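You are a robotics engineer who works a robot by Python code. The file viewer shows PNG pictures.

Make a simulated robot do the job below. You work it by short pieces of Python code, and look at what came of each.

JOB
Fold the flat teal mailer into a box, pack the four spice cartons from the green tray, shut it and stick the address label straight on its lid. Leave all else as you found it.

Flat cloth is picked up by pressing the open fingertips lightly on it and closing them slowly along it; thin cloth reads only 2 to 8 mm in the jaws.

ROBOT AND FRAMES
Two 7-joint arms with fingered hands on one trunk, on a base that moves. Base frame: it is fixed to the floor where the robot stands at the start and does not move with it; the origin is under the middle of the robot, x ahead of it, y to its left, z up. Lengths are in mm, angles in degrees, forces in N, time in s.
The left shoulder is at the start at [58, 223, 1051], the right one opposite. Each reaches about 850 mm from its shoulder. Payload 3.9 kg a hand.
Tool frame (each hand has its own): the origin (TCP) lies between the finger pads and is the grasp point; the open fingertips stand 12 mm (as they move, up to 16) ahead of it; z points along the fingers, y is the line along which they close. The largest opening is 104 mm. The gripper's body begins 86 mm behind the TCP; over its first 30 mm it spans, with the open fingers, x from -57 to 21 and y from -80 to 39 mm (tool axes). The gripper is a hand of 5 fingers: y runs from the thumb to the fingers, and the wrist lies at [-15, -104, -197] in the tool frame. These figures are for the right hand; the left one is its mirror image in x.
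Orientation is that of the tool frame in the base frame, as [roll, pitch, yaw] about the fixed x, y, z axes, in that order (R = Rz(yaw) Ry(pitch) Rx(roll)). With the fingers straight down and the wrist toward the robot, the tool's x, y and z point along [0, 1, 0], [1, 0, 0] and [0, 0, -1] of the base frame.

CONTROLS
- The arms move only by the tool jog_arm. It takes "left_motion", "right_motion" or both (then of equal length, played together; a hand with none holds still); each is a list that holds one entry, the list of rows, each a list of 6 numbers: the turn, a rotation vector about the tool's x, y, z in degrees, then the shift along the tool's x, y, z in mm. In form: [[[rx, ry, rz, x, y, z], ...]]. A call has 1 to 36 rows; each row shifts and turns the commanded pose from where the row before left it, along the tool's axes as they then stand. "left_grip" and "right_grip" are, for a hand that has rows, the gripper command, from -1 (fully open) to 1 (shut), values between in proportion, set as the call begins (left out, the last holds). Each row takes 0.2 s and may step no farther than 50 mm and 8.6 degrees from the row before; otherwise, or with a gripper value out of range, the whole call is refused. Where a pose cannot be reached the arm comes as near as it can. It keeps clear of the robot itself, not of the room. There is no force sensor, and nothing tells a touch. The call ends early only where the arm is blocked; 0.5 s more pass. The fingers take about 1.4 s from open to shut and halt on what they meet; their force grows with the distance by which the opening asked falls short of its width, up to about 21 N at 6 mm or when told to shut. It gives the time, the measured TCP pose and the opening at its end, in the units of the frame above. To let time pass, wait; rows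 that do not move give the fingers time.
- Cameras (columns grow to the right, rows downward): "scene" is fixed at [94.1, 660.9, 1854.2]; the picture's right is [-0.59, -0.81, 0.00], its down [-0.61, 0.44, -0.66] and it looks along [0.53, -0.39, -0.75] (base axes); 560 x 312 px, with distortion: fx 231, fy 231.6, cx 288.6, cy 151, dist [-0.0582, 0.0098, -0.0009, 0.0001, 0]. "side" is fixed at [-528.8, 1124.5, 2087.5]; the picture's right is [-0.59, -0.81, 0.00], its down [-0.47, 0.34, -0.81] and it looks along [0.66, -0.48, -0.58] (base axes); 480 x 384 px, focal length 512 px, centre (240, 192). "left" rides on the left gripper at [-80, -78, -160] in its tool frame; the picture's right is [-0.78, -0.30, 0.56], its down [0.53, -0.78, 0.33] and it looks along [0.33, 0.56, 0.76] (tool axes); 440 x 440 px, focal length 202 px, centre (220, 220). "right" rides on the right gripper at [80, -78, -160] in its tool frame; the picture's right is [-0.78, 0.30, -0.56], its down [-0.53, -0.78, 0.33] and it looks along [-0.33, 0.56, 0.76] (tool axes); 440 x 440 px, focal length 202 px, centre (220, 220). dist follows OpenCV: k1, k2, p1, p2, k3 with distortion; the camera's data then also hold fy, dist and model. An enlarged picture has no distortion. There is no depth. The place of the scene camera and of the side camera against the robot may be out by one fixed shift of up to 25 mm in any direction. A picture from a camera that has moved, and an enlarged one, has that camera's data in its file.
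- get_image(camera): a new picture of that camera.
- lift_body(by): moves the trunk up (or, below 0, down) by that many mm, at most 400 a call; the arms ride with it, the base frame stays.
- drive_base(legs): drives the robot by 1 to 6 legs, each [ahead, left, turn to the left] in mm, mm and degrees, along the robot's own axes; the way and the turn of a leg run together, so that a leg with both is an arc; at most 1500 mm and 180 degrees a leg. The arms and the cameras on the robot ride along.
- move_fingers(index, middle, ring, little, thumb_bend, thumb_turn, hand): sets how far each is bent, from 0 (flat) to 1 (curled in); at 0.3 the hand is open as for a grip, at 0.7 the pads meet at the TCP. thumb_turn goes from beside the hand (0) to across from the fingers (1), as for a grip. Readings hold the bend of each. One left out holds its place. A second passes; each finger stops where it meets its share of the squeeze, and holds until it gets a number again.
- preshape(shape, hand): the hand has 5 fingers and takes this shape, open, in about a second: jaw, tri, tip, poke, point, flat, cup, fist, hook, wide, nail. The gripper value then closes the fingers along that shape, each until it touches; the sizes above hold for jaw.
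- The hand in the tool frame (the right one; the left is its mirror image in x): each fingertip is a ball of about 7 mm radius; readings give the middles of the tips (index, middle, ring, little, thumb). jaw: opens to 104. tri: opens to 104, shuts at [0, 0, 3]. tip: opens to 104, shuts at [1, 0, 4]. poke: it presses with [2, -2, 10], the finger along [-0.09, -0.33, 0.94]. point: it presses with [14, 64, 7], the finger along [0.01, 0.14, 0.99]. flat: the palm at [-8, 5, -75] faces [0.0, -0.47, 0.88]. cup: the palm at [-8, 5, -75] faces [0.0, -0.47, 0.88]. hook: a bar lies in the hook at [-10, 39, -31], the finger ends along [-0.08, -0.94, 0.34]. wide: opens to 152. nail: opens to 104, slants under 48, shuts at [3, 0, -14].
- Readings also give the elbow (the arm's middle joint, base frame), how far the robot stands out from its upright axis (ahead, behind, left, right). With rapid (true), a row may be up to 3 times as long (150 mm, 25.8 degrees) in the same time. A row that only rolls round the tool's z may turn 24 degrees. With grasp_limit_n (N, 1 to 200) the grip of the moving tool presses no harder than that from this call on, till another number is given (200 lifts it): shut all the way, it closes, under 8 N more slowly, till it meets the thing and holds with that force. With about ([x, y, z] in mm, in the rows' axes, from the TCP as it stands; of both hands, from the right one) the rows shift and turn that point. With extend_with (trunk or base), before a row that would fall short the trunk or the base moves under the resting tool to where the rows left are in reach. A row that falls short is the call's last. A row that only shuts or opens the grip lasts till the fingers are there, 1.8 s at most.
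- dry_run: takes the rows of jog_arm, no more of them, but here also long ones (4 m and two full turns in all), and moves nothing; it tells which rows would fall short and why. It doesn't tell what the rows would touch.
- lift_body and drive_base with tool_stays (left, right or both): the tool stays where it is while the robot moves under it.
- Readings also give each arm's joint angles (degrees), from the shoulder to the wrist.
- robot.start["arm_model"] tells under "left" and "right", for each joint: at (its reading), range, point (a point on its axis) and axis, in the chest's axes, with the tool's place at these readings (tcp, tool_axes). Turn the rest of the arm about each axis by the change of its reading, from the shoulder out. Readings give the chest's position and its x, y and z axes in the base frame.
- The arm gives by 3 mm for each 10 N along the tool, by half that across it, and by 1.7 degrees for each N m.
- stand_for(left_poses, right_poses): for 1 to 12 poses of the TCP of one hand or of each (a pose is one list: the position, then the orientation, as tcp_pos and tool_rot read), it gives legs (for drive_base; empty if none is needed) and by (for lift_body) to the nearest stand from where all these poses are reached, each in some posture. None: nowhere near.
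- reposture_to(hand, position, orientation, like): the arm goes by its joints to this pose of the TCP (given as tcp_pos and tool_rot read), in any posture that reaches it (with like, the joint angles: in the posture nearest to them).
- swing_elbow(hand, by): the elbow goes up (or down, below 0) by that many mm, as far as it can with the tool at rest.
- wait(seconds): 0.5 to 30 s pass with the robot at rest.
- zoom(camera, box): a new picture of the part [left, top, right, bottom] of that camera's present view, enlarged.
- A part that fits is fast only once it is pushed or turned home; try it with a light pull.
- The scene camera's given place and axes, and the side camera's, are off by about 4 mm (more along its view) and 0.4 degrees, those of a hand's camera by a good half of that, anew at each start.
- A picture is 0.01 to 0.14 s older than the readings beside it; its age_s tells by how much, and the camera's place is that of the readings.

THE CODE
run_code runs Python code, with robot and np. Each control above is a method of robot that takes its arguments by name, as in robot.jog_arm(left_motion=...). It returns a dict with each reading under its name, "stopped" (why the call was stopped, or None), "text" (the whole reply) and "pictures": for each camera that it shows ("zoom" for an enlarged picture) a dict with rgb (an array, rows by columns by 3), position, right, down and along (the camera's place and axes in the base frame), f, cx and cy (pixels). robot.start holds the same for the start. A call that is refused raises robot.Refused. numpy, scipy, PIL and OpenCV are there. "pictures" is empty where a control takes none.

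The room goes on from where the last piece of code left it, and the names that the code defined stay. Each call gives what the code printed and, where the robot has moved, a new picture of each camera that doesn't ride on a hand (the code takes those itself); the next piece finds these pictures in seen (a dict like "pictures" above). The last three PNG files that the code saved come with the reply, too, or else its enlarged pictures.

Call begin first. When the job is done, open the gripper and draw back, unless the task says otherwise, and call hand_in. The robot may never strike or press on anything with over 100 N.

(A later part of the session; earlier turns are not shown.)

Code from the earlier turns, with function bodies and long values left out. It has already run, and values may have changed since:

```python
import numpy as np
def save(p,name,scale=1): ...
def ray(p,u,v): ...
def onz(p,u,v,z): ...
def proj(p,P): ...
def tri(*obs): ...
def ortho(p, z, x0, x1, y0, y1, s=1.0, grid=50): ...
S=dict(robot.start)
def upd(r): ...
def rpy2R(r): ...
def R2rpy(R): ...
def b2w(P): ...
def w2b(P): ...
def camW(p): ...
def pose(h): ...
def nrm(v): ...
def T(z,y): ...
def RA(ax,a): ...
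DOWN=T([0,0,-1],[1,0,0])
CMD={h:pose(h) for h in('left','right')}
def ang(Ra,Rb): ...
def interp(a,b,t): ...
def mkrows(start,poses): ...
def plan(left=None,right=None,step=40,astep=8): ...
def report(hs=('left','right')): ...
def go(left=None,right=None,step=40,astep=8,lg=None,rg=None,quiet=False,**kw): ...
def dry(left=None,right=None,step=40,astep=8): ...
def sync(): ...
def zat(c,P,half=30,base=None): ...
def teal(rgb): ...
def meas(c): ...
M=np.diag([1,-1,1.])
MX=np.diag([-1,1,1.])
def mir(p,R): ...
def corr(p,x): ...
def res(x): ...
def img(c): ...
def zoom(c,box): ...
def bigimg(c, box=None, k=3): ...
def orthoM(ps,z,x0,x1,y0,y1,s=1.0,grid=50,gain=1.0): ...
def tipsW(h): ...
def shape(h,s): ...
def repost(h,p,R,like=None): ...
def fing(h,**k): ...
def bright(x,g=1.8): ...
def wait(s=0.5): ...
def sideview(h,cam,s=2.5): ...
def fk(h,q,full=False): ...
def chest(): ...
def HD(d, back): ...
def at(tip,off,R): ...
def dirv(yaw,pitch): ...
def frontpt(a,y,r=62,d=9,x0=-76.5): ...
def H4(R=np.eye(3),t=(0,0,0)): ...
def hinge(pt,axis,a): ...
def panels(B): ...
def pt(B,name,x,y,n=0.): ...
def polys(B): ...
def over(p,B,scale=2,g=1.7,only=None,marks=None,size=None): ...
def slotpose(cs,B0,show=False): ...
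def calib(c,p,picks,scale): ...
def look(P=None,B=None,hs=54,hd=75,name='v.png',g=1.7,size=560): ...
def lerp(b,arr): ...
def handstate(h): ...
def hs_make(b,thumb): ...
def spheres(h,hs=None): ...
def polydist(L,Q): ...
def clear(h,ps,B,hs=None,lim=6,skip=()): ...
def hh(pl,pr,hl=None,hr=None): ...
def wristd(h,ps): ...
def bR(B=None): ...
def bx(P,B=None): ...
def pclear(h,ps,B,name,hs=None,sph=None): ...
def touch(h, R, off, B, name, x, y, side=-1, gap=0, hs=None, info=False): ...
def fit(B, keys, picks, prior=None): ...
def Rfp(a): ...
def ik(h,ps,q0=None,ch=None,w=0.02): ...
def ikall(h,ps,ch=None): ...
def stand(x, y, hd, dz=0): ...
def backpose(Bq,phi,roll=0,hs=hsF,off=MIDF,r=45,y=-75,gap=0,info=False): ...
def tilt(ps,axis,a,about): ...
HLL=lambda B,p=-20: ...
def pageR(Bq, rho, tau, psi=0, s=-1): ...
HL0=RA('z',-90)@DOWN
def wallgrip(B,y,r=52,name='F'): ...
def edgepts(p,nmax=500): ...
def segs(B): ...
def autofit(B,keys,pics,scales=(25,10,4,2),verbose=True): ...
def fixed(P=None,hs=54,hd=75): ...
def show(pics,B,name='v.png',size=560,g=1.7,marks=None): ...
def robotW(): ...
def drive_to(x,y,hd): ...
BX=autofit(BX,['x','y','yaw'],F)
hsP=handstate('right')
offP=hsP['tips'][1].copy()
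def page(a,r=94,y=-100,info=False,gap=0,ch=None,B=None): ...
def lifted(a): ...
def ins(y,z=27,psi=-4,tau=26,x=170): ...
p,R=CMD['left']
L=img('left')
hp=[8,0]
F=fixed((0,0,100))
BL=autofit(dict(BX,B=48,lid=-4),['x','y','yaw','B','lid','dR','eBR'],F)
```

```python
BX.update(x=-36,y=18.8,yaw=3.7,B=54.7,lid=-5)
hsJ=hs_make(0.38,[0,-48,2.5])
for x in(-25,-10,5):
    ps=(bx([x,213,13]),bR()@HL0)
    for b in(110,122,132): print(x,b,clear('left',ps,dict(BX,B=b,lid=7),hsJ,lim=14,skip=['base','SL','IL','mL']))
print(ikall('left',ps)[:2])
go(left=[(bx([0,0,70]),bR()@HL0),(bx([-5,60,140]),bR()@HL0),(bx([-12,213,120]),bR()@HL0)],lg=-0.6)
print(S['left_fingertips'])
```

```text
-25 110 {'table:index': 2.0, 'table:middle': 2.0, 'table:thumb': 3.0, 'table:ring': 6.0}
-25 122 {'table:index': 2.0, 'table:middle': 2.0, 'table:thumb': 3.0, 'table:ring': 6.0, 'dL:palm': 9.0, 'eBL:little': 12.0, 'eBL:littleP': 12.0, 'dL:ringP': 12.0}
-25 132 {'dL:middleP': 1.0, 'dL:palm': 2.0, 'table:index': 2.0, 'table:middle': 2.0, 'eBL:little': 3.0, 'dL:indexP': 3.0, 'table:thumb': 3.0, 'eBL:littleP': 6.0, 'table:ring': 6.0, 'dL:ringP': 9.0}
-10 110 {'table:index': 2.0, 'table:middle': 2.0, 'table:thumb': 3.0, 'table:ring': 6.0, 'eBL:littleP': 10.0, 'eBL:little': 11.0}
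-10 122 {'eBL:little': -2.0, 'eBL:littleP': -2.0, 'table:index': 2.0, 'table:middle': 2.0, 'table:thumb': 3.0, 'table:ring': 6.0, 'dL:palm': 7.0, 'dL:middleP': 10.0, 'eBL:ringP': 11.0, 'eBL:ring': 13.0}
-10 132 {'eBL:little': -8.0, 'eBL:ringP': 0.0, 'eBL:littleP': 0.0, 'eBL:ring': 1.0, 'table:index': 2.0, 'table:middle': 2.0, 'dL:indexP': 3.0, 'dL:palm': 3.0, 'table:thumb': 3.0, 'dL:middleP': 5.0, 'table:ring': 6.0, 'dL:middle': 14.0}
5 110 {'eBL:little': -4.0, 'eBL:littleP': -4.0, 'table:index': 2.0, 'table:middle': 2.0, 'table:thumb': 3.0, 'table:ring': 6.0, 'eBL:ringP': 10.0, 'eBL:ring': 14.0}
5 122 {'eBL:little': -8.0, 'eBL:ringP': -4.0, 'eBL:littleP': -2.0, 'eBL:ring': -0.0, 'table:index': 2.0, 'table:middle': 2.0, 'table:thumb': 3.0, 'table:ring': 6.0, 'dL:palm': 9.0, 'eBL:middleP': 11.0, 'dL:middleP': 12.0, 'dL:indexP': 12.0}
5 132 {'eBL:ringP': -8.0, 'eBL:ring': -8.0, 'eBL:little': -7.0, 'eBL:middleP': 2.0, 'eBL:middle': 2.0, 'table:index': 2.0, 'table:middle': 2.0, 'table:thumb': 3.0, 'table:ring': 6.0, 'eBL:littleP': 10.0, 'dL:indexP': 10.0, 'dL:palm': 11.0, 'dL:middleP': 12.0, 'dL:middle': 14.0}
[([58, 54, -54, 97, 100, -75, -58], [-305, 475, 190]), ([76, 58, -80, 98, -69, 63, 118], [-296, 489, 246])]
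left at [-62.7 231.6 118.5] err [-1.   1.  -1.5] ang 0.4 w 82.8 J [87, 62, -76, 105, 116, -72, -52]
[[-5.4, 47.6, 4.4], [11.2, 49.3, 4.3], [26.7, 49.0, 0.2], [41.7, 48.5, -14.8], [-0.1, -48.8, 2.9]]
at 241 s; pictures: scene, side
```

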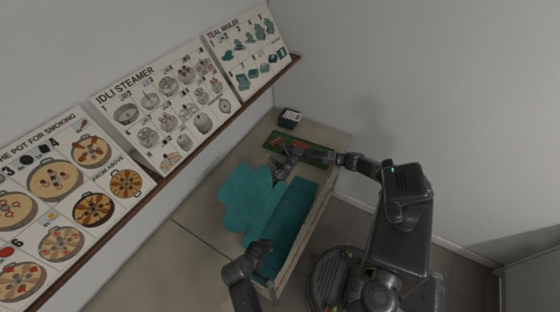

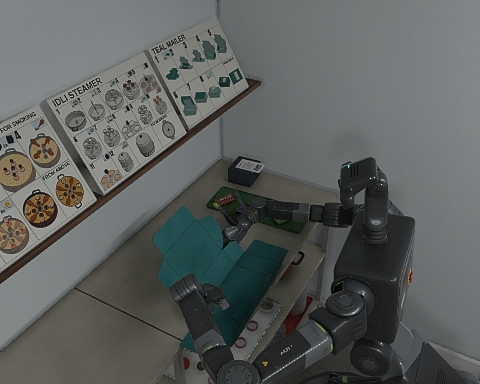

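```python
go(left=(bx([-20,213,30]),bR()@HL0),step=30)
go(left=(bx([-20,213,7.5]),bR()@HL0),step=8)
go(right=[page(a) for a in(50,60,70,80,90,100)],step=12); report(['left'])
F=fixed((-20,0,120)); BL=autofit(dict(BX,B=98,lid=2),['x','y','yaw','pitch','roll','z','B','lid'],F); show(F,BL,'a.png')
```

```text
left at [-71.  230.   28.8] err [-1.3 -0.  -1.2] ang 0.4 w 82.8 J [79, 63, -82, 105, 111, -62, -58]
left at [-70.2 230.6  14.1] err [-0.5  0.6  6.6] ang 0.4 w 81.9 J [77, 62, -82, 104, 111, -61, -60]
right at [ -10.3 -126.7  105.8] err [ 0.4  0.1 -0.4] ang 0.1 w 146.9 J [38, 38, -28, 76, 135, -79, 3]
left at [-69.6 229.5  14.3] err [ 0.1 -0.6  6.8] ang 1.0 w 84.9 J [76, 62, -82, 104, 111, -61, -61]
{'x': -50.1, 'y': 40.6, 'yaw': 2.9, 'pitch': -9.2, 'roll': 4.7, 'z': 65.2, 'B': 102.0, 'lid': -29.4} median 0.75 inl 0.74
at 246 s; pictures: scene, side, a.png
```

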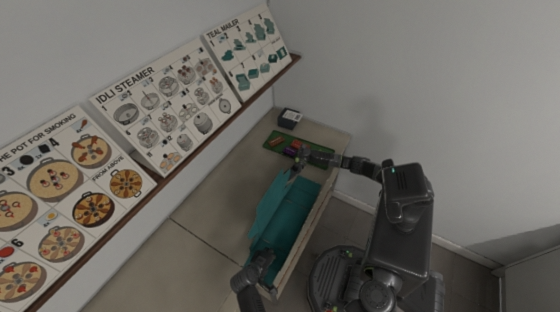

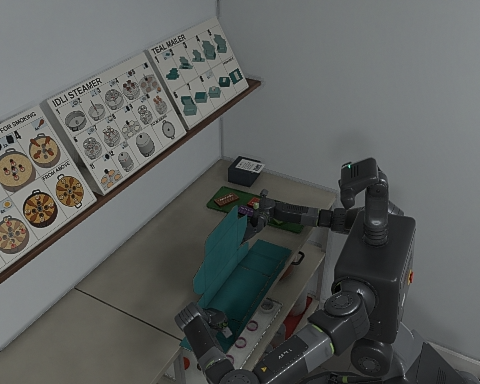

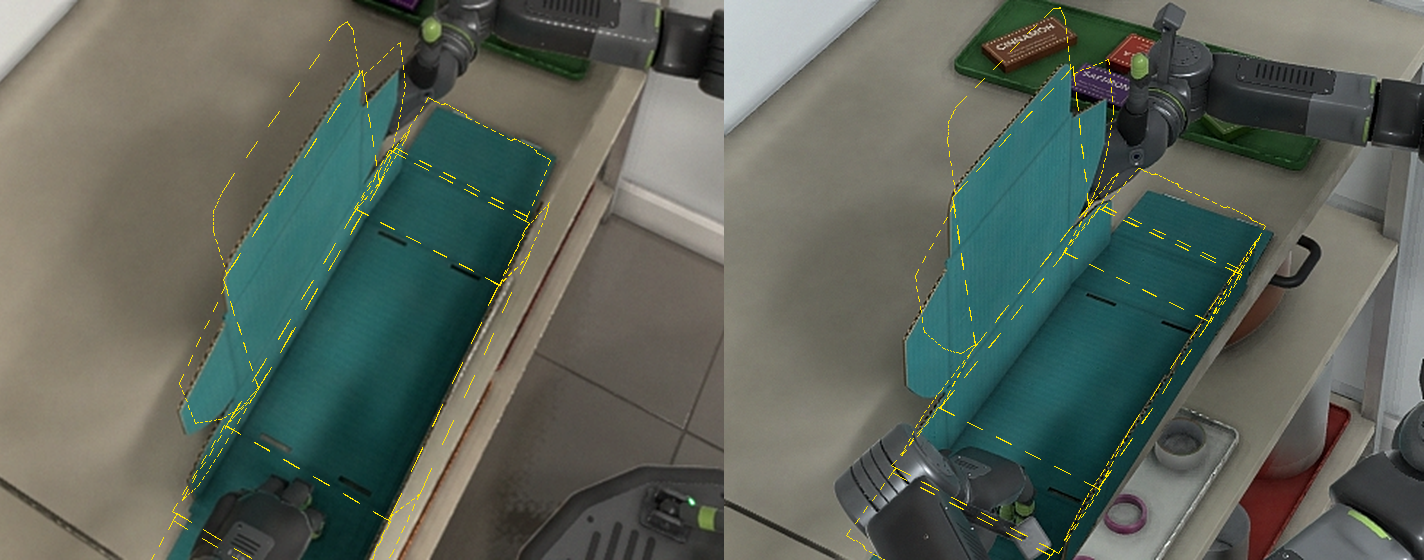

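```python
def score(B,pics,E=None):
    E=E or [edgepts(p) for p in pics]; A,C=segs(B); o=[]
    for p,P in zip(pics,E):
        a,c=proj(p,A),proj(p,C); ok=(a[:,0]>-9e3)&(c[:,0]>-9e3); a,c=a[ok],c[ok]; d=c-a; t=np.clip(((P[:,None]-a)*d).sum(-1)/((d*d).sum(-1)+1e-9),0,1)
        o.append(np.linalg.norm(P[:,None]-a-t[...,None]*d,axis=-1).min(1))
    return np.log1p((np.concatenate(o)/2.5)**2).mean()
def scan(B,pics,**rng):
    import itertools
    E=[edgepts(p,250) for p in pics]; best=min((score(dict(B,**dict(zip(rng,v))),pics,E),v) for v in itertools.product(*rng.values()))
    return dict(B,**dict(zip(rng,[float(x) for x in best[1]])))
BL=scan(BX,F,B=range(70,110,4),lid=range(-10,12,5),yaw=range(-6,6,2),x=range(-60,-30,5))
BL=autofit(BL,['x','y','yaw','B','lid','F'],F,scales=(4,2)); show(F,BL,'a.png'); show([img('left'),img('right')],BL,'b.png',700)
```

```text
Traceback (most recent call last):
  File "code48", line 12, in <module>
    BL=scan(BX,F,B=range(70,110,4),lid=range(-10,12,5),yaw=range(-6,6,2),x=range(-60,-30,5))
TypeError: scan() got multiple values for argument 'B'
at 246 s; pictures: none, as the robot has not moved
```

```python
def scan(B_,pics,**rng):
    import itertools
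    E=[edgepts(p,250) for p in pics]; best=min((score(dict(B_,**dict(zip(rng,v))),pics,E),v) for v in itertools.product(*rng.values()))
    return dict(B_,**dict(zip(rng,[float(x) for x in best[1]])))
BL=scan(BX,F,B=range(70,110,4),lid=range(-10,12,5),yaw=range(-6,6,2),x=range(-60,-30,5))
BL=autofit(BL,['x','y','yaw','B','lid','F'],F,scales=(4,2)); show(F,BL,'a.png'); show([img('left'),img('right')],BL,'b.png',700)
```

```text
{'x': -41.0, 'y': 19.0, 'yaw': 2.0, 'B': 95.3, 'lid': -3.2, 'F': 81.7} median 0.80 inl 0.83
at 246 s; pictures: a.png, b.png
```

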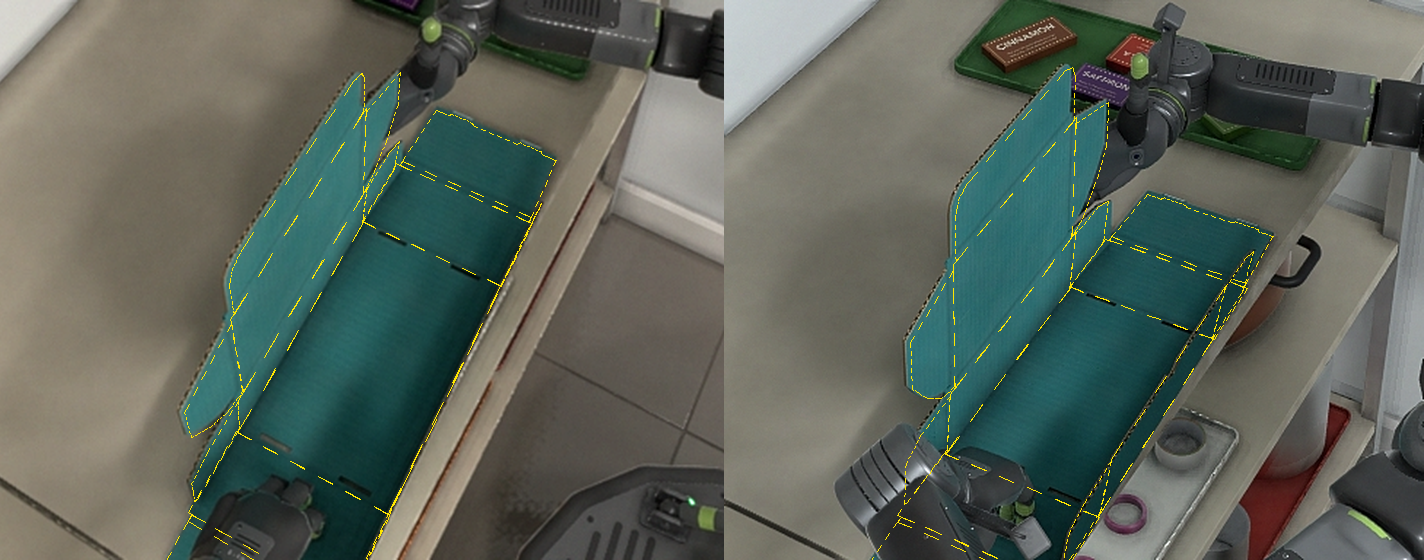

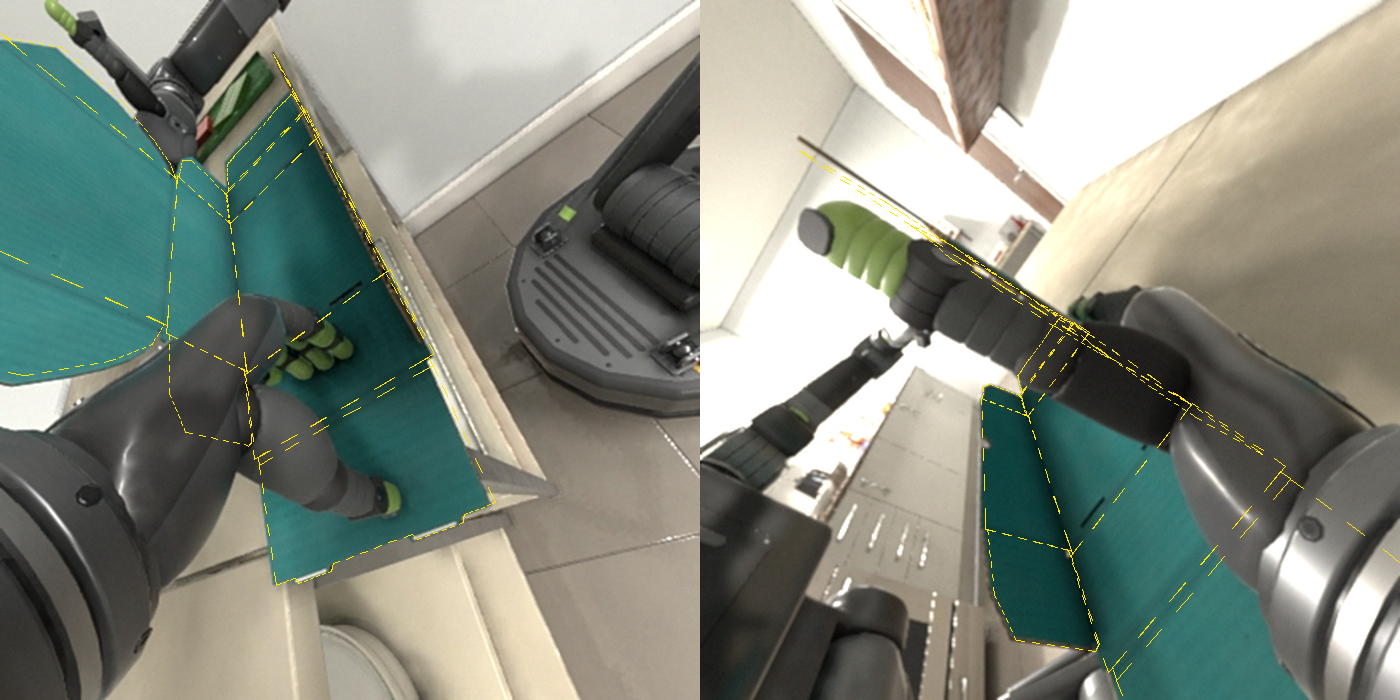

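```python
BX.update(x=-41,y=19,yaw=2.0)
p,R=CMD['left']; go(left=(p+[0,0,-2.5],R))
go(right=[page(a) for a in(104,112,120,127)],step=15)
F=fixed((-30,0,120)); Lp=img('left'); Rp=img('right'); report()
go(right=[page(a) for a in(112,98,85,72)],step=20)
F2=fixed((-30,0,120)); Lp2=img('left'); Rp2=img('right')
BL=scan(BX,F+[Lp],B=range(108,135,3),lid=range(-6,12,5),yaw=range(-4,4,2),x=range(-56,-36,4))
BL=autofit(BL,['x','y','yaw','B','lid'],F+[Lp],scales=(4,2)); show(F,BL,'a.png')
BL=scan(BL,F2+[Lp2],B=range(70,100,3),lid=range(-6,12,3))
BL=autofit(BL,['x','y','yaw','B','lid','F'],F2+[Lp2],scales=(4,2)); show(F2,BL,'b.png'); show([Lp2,Rp2],BL,'c.png',700)
```

```text
left at [-68.5 229.   13.4] err [ 1.2 -1.1  8.4] ang 1.1 w 81.2 J [76, 62, -81, 104, 111, -60, -61]
right at [ -62.4 -131.7   82.1] err [-2.3 -0.2  1.2] ang 0.3 w 146.0 J [28, 40, -24, 85, 134, -79, -10]
left at [-69.6 228.3  13.4] err [ 0.1 -1.8  8.4] ang 1.1 w 83.0 J [76, 62, -81, 104, 111, -61, -61]
right at [ -62.4 -131.7   82.1] err [-2.3 -0.2  1.2] ang 0.3 w 146.0 J [28, 40, -24, 85, 134, -79, -10]
right at [  28.4 -120.6  120.5] err [-0.5 -0.8  0. ] ang 0.3 w 146.1 J [40, 40, -31, 76, 136, -71, 26]
{'x': -45.1, 'y': 17.4, 'yaw': -0.0, 'B': 122.5, 'lid': -0.3} median 1.04 inl 0.68
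{'x': -45.4, 'y': 16.7, 'yaw': -0.0, 'B': 72.3, 'lid': 7.9, 'F': 82.3} median 1.03 inl 0.75
at 252 s; pictures: scene, side, a.png, b.png, c.png
```

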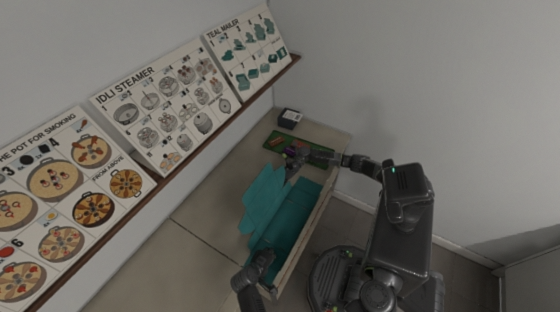

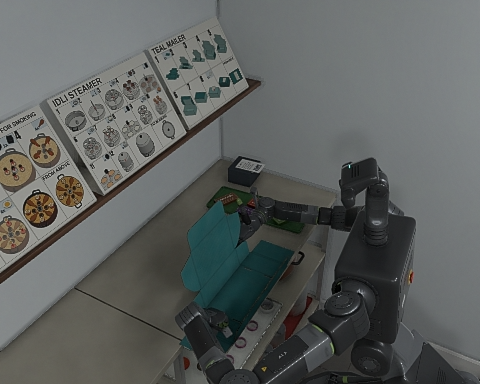

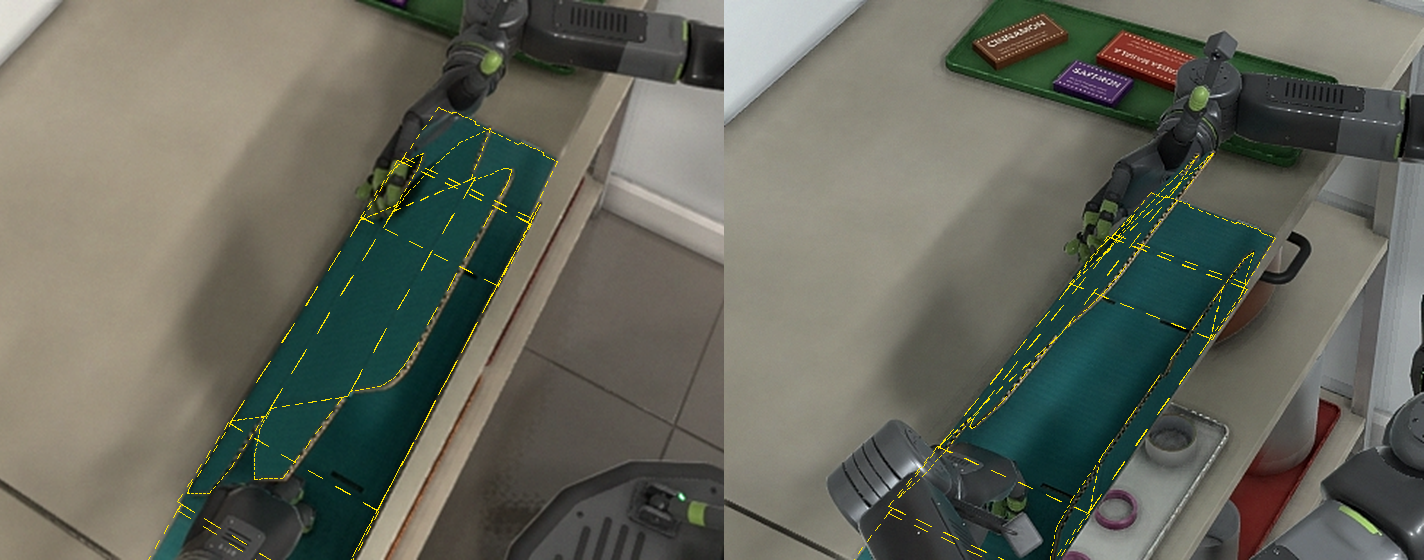

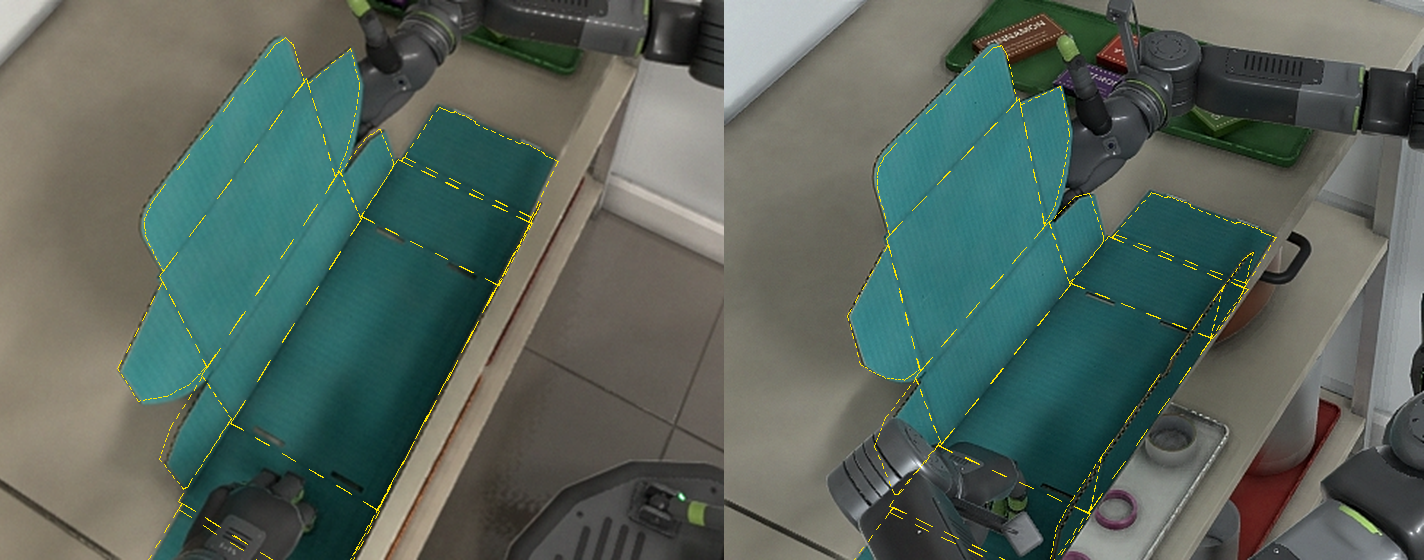

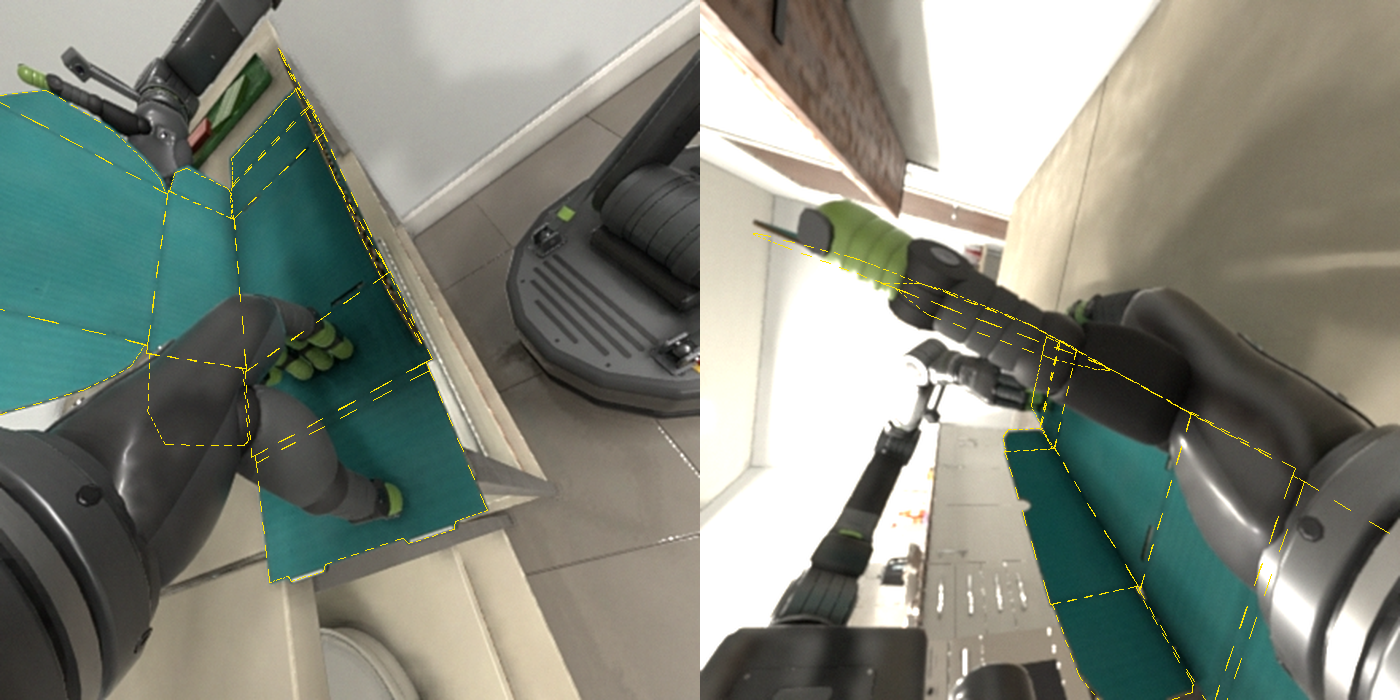

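```python
BX.update(x=-45.3,y=17,yaw=0)
go(right=page(58),step=20)
F=fixed((-10,0,120)); Lz=zat('left',pt(BL,'B',130,-60),70); Lp=img('left')
BL=autofit(dict(BL,B=78,lid=0),['x','y','yaw','B','lid','tuck','eBL','eBR','dL','dR'],F+[Lp,Lz],scales=(4,2)); show(F,BL,'b.png'); show([Lp,Lz],BL,'c.png',700)
```

```text
right at [  45.8 -122.5  119.7] err [-0.8 -1.3 -0.8] ang 0.2 w 146.1 J [39, 42, -33, 79, 137, -64, 40]
{'x': -45.0, 'y': 17.1, 'yaw': 0.2, 'B': 78.1, 'lid': 0.8, 'tuck': -2.0, 'eBL': 5.6, 'eBR': 0.0, 'dL': 0.3, 'dR': -4.6} median 0.87 inl 0.84
at 252 s; pictures: scene, side, b.png, c.png
```

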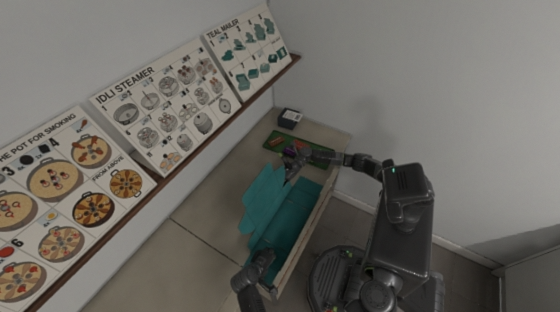

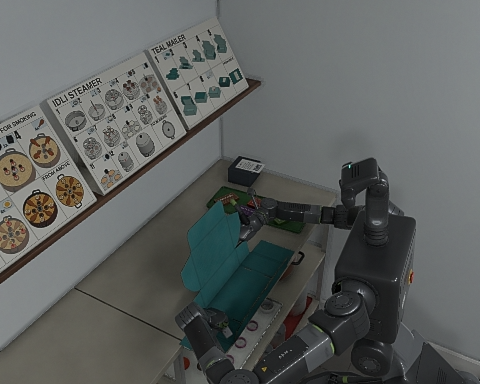

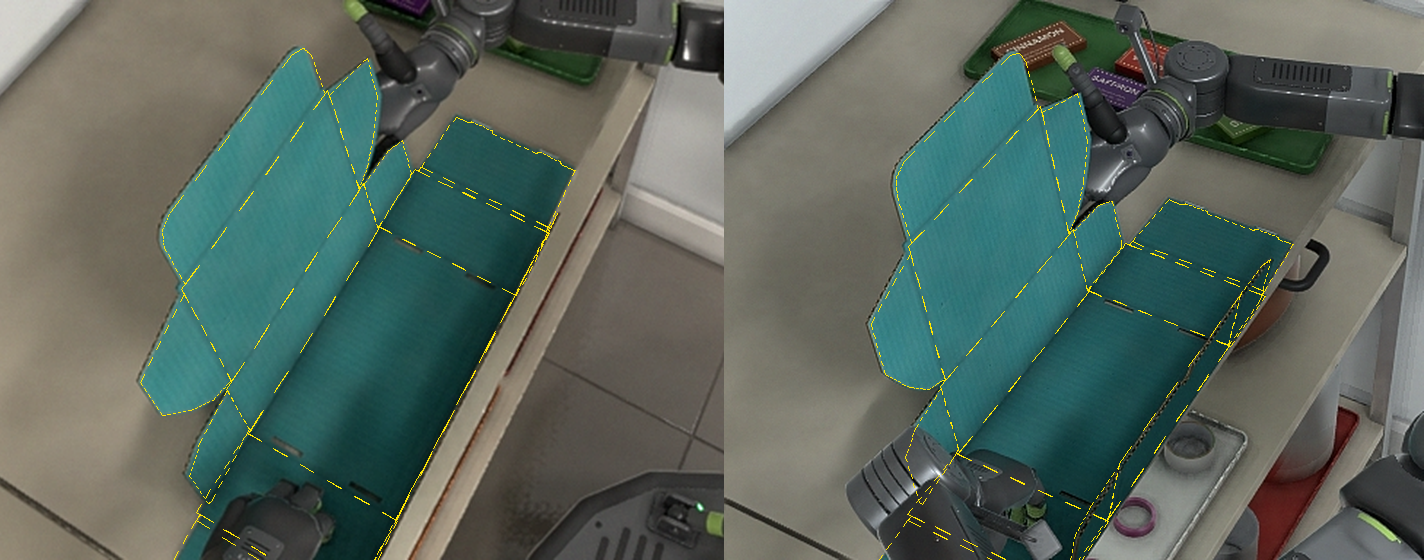

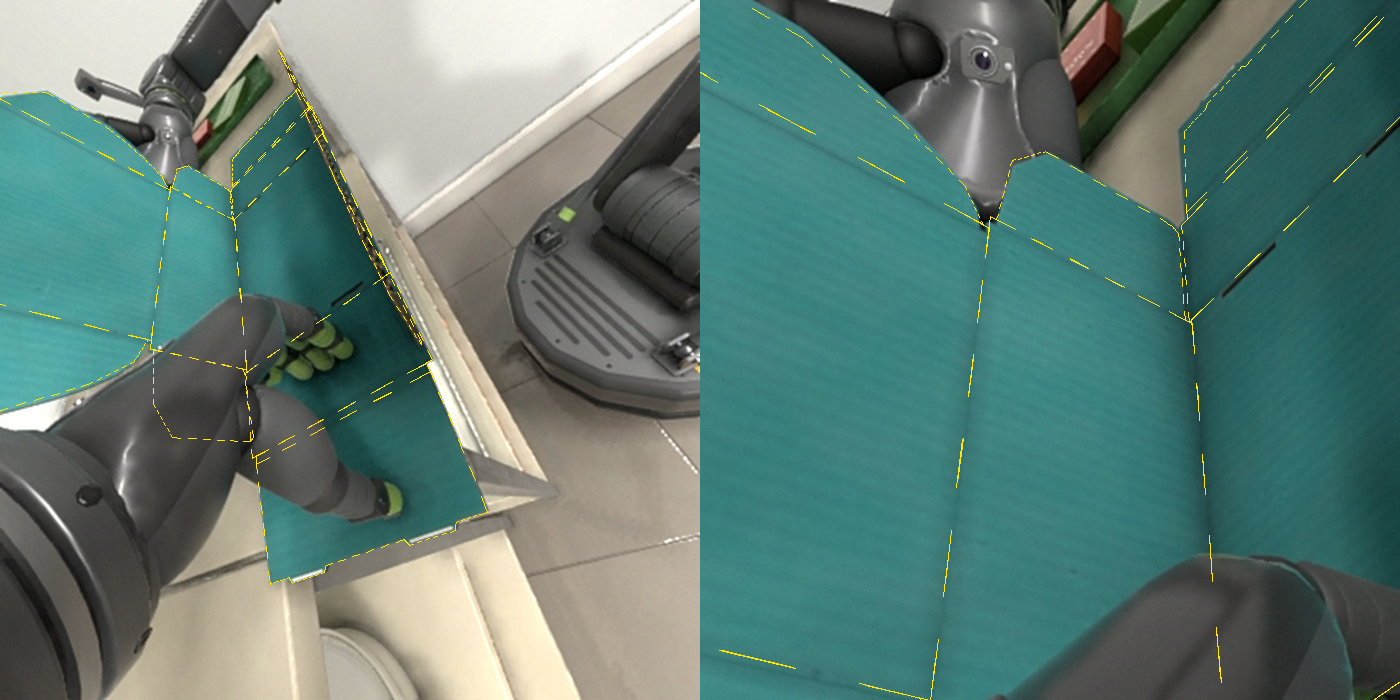

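```python
def page(a,r=94,y=-100,info=False,gap=0,ch=None,B=None):
    Bq=dict(B or BX,B=a,lid=0); rho=np.interp(a,[10,20,45,90,135],[0,8,38,85,100]); tau=np.interp(a,[20,45,90,135],[26,33,36,37]); psi=np.interp(a,[20,60,90,135],[-12,-3,3,8])
    R=pageR(Bq,rho,tau,psi); n=40; sph=spheres('right',hsP)
    for _ in range(60):
        ps=at(pt(Bq,'lid',76.5+r,y,-n),offP,R); d=min(pclear('right',ps,Bq,k,sph=sph)[0] for k in('B','lid'))
        if d-gap<0.1: break
        n-=max(0.1,0.9*(d-gap))
    if info: print(a,'n %.1f'%n,clear('right',ps,Bq,hsP,lim=3),'wrist',ps[0]+ps[1]@[-15,-104,-197])
    return ps
pth=[page(a,r=98,info=a>120) for a in(70,82,94,106,116,124,130,136)]
go(right=pth,step=18)
F=fixed((-30,0,120)); Lp=img('left'); report()
go(right=[page(a,r=98) for a in(120,105,90,75,65)],step=20)
F2=fixed((-30,0,120)); Lp2=img('left'); Lz=zat('left',pt(BL,'B',130,-60),70)
BL=scan(BX,F+[Lp],B=range(120,141,3),lid=range(-6,12,5),yaw=range(-5,2,2),x=range(-58,-42,4))
BL=autofit(BL,['x','y','yaw','B','lid'],F+[Lp],scales=(4,2)); show(F,BL,'a.png')
BL=scan(dict(BL,lid=0),F2+[Lp2],B=range(74,100,2))
BL=autofit(BL,['x','y','yaw','B','lid','F','eBL','eBR','dL','dR'],F2+[Lp2,Lz],scales=(4,2)); show(F2,BL,'b.png'); show([Lp2,Lz],BL,'c.png',700)
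```

```text
124 n 8.3 {'eBR:littleP': -1.0, 'lid:middle': 0.0, 'B:ring': 2.0, 'eBR:little': 3.0} wrist [  -7.  -347.4   80.7]
130 n 8.3 {'eBR:littleP': -3.0, 'lid:middle': 0.0, 'eBR:little': -0.0, 'B:ring': 1.0, 'B:little': 2.0, 'lid:ring': 2.0} wrist [ -11.7 -347.2   74.5]
136 n 9.9 {'eBR:littleP': -4.0, 'eBR:little': -2.0, 'B:little': 0.0, 'B:ring': 1.0, 'lid:ring': 1.0, 'lid:middle': 2.0} wrist [ -15.4 -347.    68.8]
right at [ -81.9 -135.5   78.7] err [ 1.3 -1.   1.3] ang 1.5 w 146.1 J [24, 43, -23, 90, 135, -77, -10]
left at [-69.6 228.2  13.4] err [ 0.1 -1.9  8.4] ang 1.0 w 85.9 J [76, 62, -82, 104, 111, -61, -60]
right at [ -81.9 -135.5   78.7] err [ 1.3 -1.   1.3] ang 1.5 w 146.1 J [24, 43, -23, 90, 135, -77, -10]
right at [  34.6 -124.5  127. ] err [ 0.7 -1.9  0.7] ang 0.2 w 146.1 J [39, 42, -32, 80, 138, -65, 34]
{'x': -45.9, 'y': 16.2, 'yaw': -0.0, 'B': 136.9, 'lid': -1.9} median 1.12 inl 0.73
{'x': -45.2, 'y': 16.6, 'yaw': 0.2, 'B': 90.6, 'lid': 0.2, 'F': 81.5, 'eBL': 4.1, 'eBR': 1.6, 'dL': -0.6, 'dR': -2.2} median 0.85 inl 0.76
at 258 s; pictures: scene, side, a.png, b.png, c.png
```

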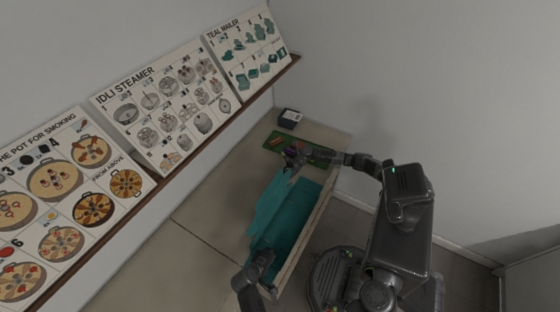

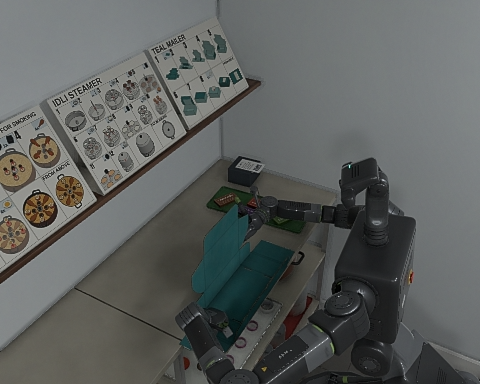

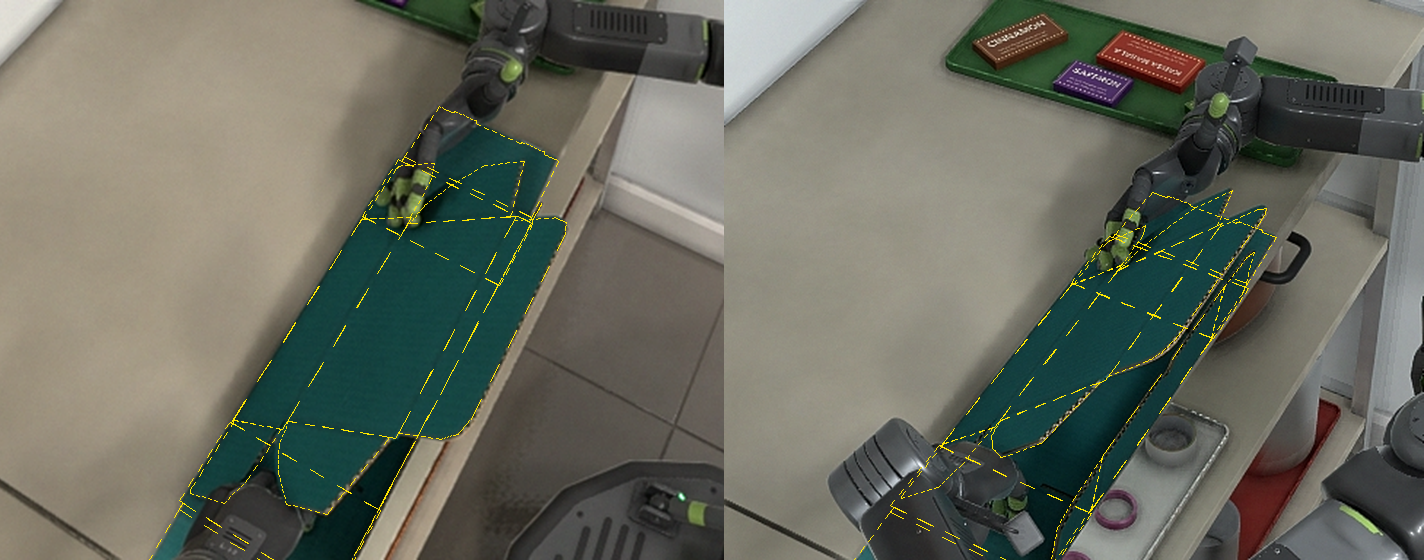

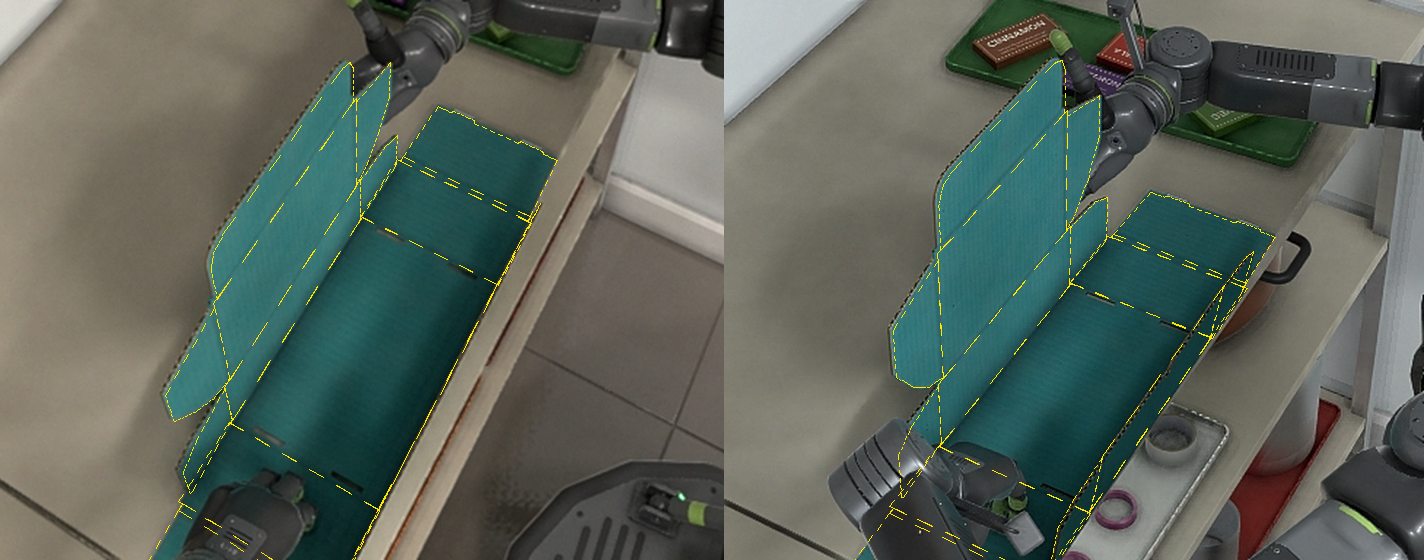

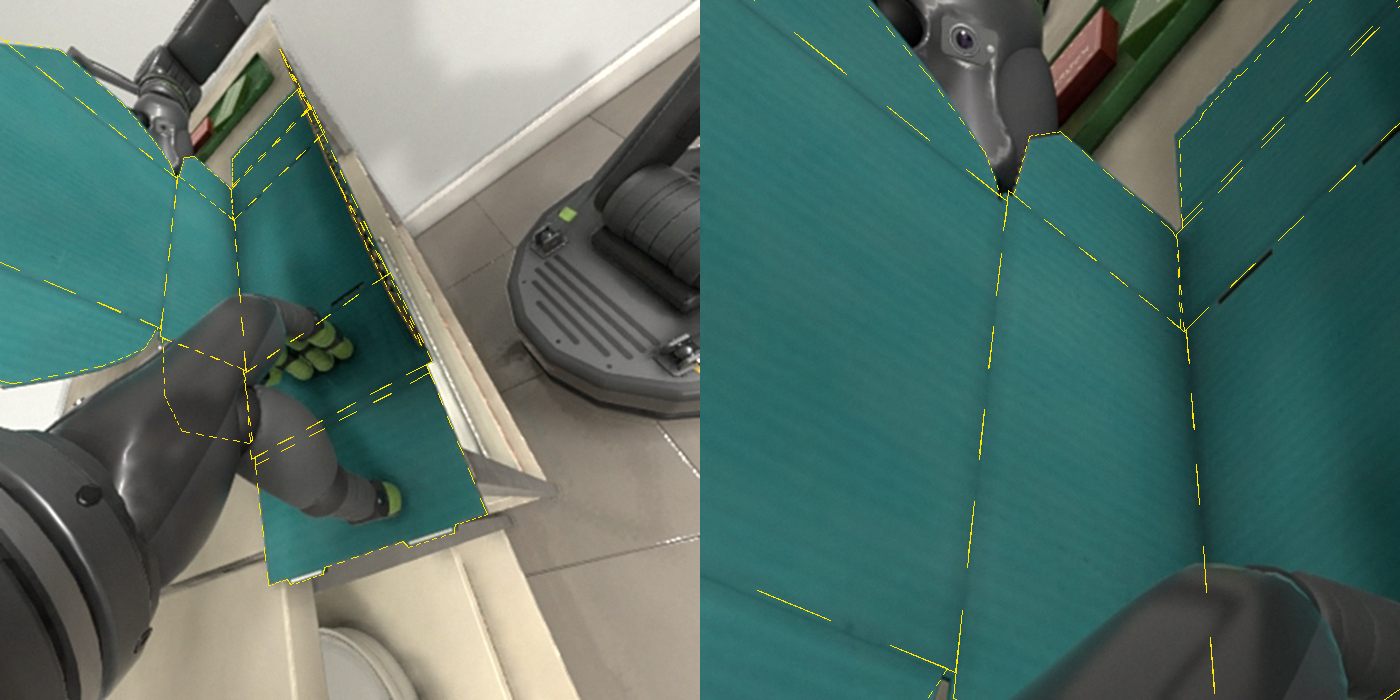

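```python
BX.update(x=-45.2,y=16.6,yaw=0.2,B=90.5,lid=0,F=81.5)
p,R=CMD['right']; go(right=(p+[0,-95,10],R),step=30)
fing('right',index=0,middle=0,ring=0,little=0)
go(left=[(bx([-22,213,110]),bR()@HL0),(bx([-24,45,110]),bR()@HL0)],lg=-1)
go(left=(bx([-24,45,25]),bR()@HL0)); go(left=(bx([-24,45,8]),bR()@HL0),step=8)
hsE=handstate('right'); offE=hsE['tips'][1].copy(); print(hsE)
def earpose(h,name,e,B=None,r=54,z=54,info=False,gap=0,yaw=None,pitch=-13):
    Bq=dict(B or BX); Bq[name]=e; back=name[1]=='B'; s=1 if h=='left' else -1
    if yaw is None: yaw=np.interp(e,[0,60,140],[104,98,90]) if back else np.interp(e,[0,60,140],[62,80,95])
    R=HD(dirv(yaw,pitch),[1,0,0]); off=offE.copy()
    if h=='left': R=M@R@MX; off=off*[-1,1,1]
    R=bR(Bq)@R
    xf=(76.5+z-2) if back else -(76.5+z-2)
    ps=touch(h,R,off,Bq,name,xf,s*(117.5+r),hs=hsE,gap=gap)
    if info: print(e,pclear(h,ps,Bq,name,hsE)[1:],clear(h,ps,Bq,hsE,lim=6,skip=[name]),ps[0]+ps[1]@[15*s,-104,-197])
    return ps
pth=[earpose('right','eBR',e,info=True) for e in(0,20,40,60,80,100,120,137)]
print(hh(pose('left'),pth[-1]))
pre=(pth[0][0]+[15,-30,0],pth[0][1]); print(dry(right=[pre]+pth))
```

```text
right at [  32.2 -219.   135.2] err [-1.7 -1.4 -1.1] ang 0.2 w 146.1 J [38, 49, -28, 72, 144, -78, 30]
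left at [-70.3  65.5 107. ] err [-0.9  4.  -3. ] ang 0.3 w 102.3 J [90, 41, -82, 110, 104, -62, -30]
left at [-69.1  63.5  22.7] err [ 0.2  1.9 -2.3] ang 0.4 w 102.3 J [82, 40, -87, 108, 97, -55, -35]
left at [-69.6  61.7  12.3] err [-0.2  0.2  4.3] ang 1.3 w 98.1 J [80, 41, -87, 107, 97, -53, -36]
{'b': [0.0, 0.0, 0.0, 0.0, 0.34, 0.02], 'tips': array([[ 11.9,  96. , -24.8],
       [ -9.7, 105.8, -20. ],
       [-32.5,  97.3, -23.6],
       [-55.2,  76. , -36.5],
       [108.3, -27.1, -79.9]])}
0 (np.str_('ring'), array([ 108.5, -185.7,   -8.4])) {} [ 111.4 -413.8  110.4]
20 (np.str_('middle'), array([ 128.5, -171.5,   -8.4])) {} [  82.8 -415.7  110.2]
40 (np.str_('middle'), array([ 128.5, -171.5,   -8.4])) {} [  55.9 -410.9  110.1]
60 (np.str_('middle'), array([ 128.5, -171.5,   -8.4])) {} [  32.4 -400.1  110. ]
80 (np.str_('middle'), array([ 128.5, -171.5,   -8.4])) {} [  14.  -384.9  110. ]
100 (np.str_('middle'), array([ 128.5, -171.5,   -8.4])) {} [   1.8 -367.2  110. ]
120 (np.str_('middle'), array([ 128.5, -171.5,   -8.4])) {} [  -3.9 -349.2  110.1]
137 (np.str_('middle'), array([ 128.5, -171.5,   -8.4])) {} [  -3.9 -335.5  110.2]
(63, 'little', 'middle')
every row is in reach
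right fingertips at the last pose, as now bent (base frame): [[543.0, 312.0, 857.0], [542.0, 318.0, 833.0], [546.0, 304.0, 814.0], [555.0, 276.0, 797.0], [556.0, 201.0, 980.0]]
at 266 s; pictures: scene, side
```

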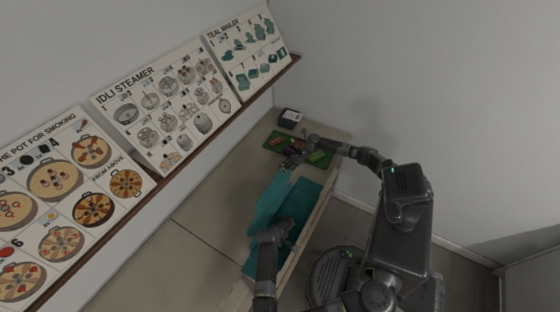

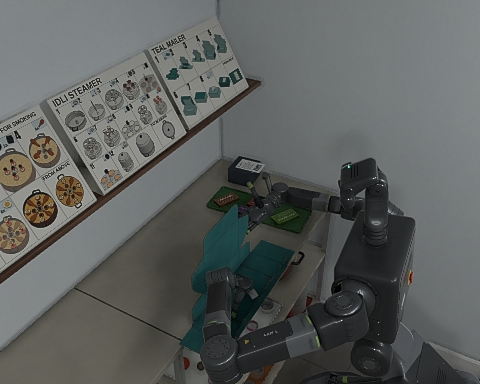

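```python
go(right=pre); go(right=pth[:4],step=12)
Lp=img('left'); 
go(right=pth[4:],step=12); Lp2=img('left'); F=fixed((-30,-40,60))
go(right=[earpose('right','eBR',e,gap=2) for e in(120,100,80,65)],step=15); Lp3=img('left')
show([Lp,Lp2],dict(BX,eBR=60),'a.png',700); show([Lp2,Lp3],dict(BX,eBR=137),'b.png',700); show(F,dict(BX,eBR=137),'c.png')
```

```text
right at [  -7.1 -267.6   82.8] err [ 0.6 -0.4 -0.9] ang 0.1 w 151.7 J [67, 40, -63, 36, 141, -116, -15]
right at [ -81.9 -212.4   81.8] err [ 0.9 -1.3  0.5] ang 0.6 w 151.8 J [54, 59, -62, 79, 149, -87, -9]
right at [ -93.7 -133.1   78.5] err [-0.4  0.2 -0.3] ang 0.3 w 151.8 J [50, 58, -61, 93, 147, -68, -4]
right at [ -84.  -209.5   79.8] err [ 1.5 -1.  -1.3] ang 0.2 w 151.8 J [53, 59, -61, 80, 148, -87, -8]
at 276 s; pictures: scene, side, a.png, b.png, c.png
```

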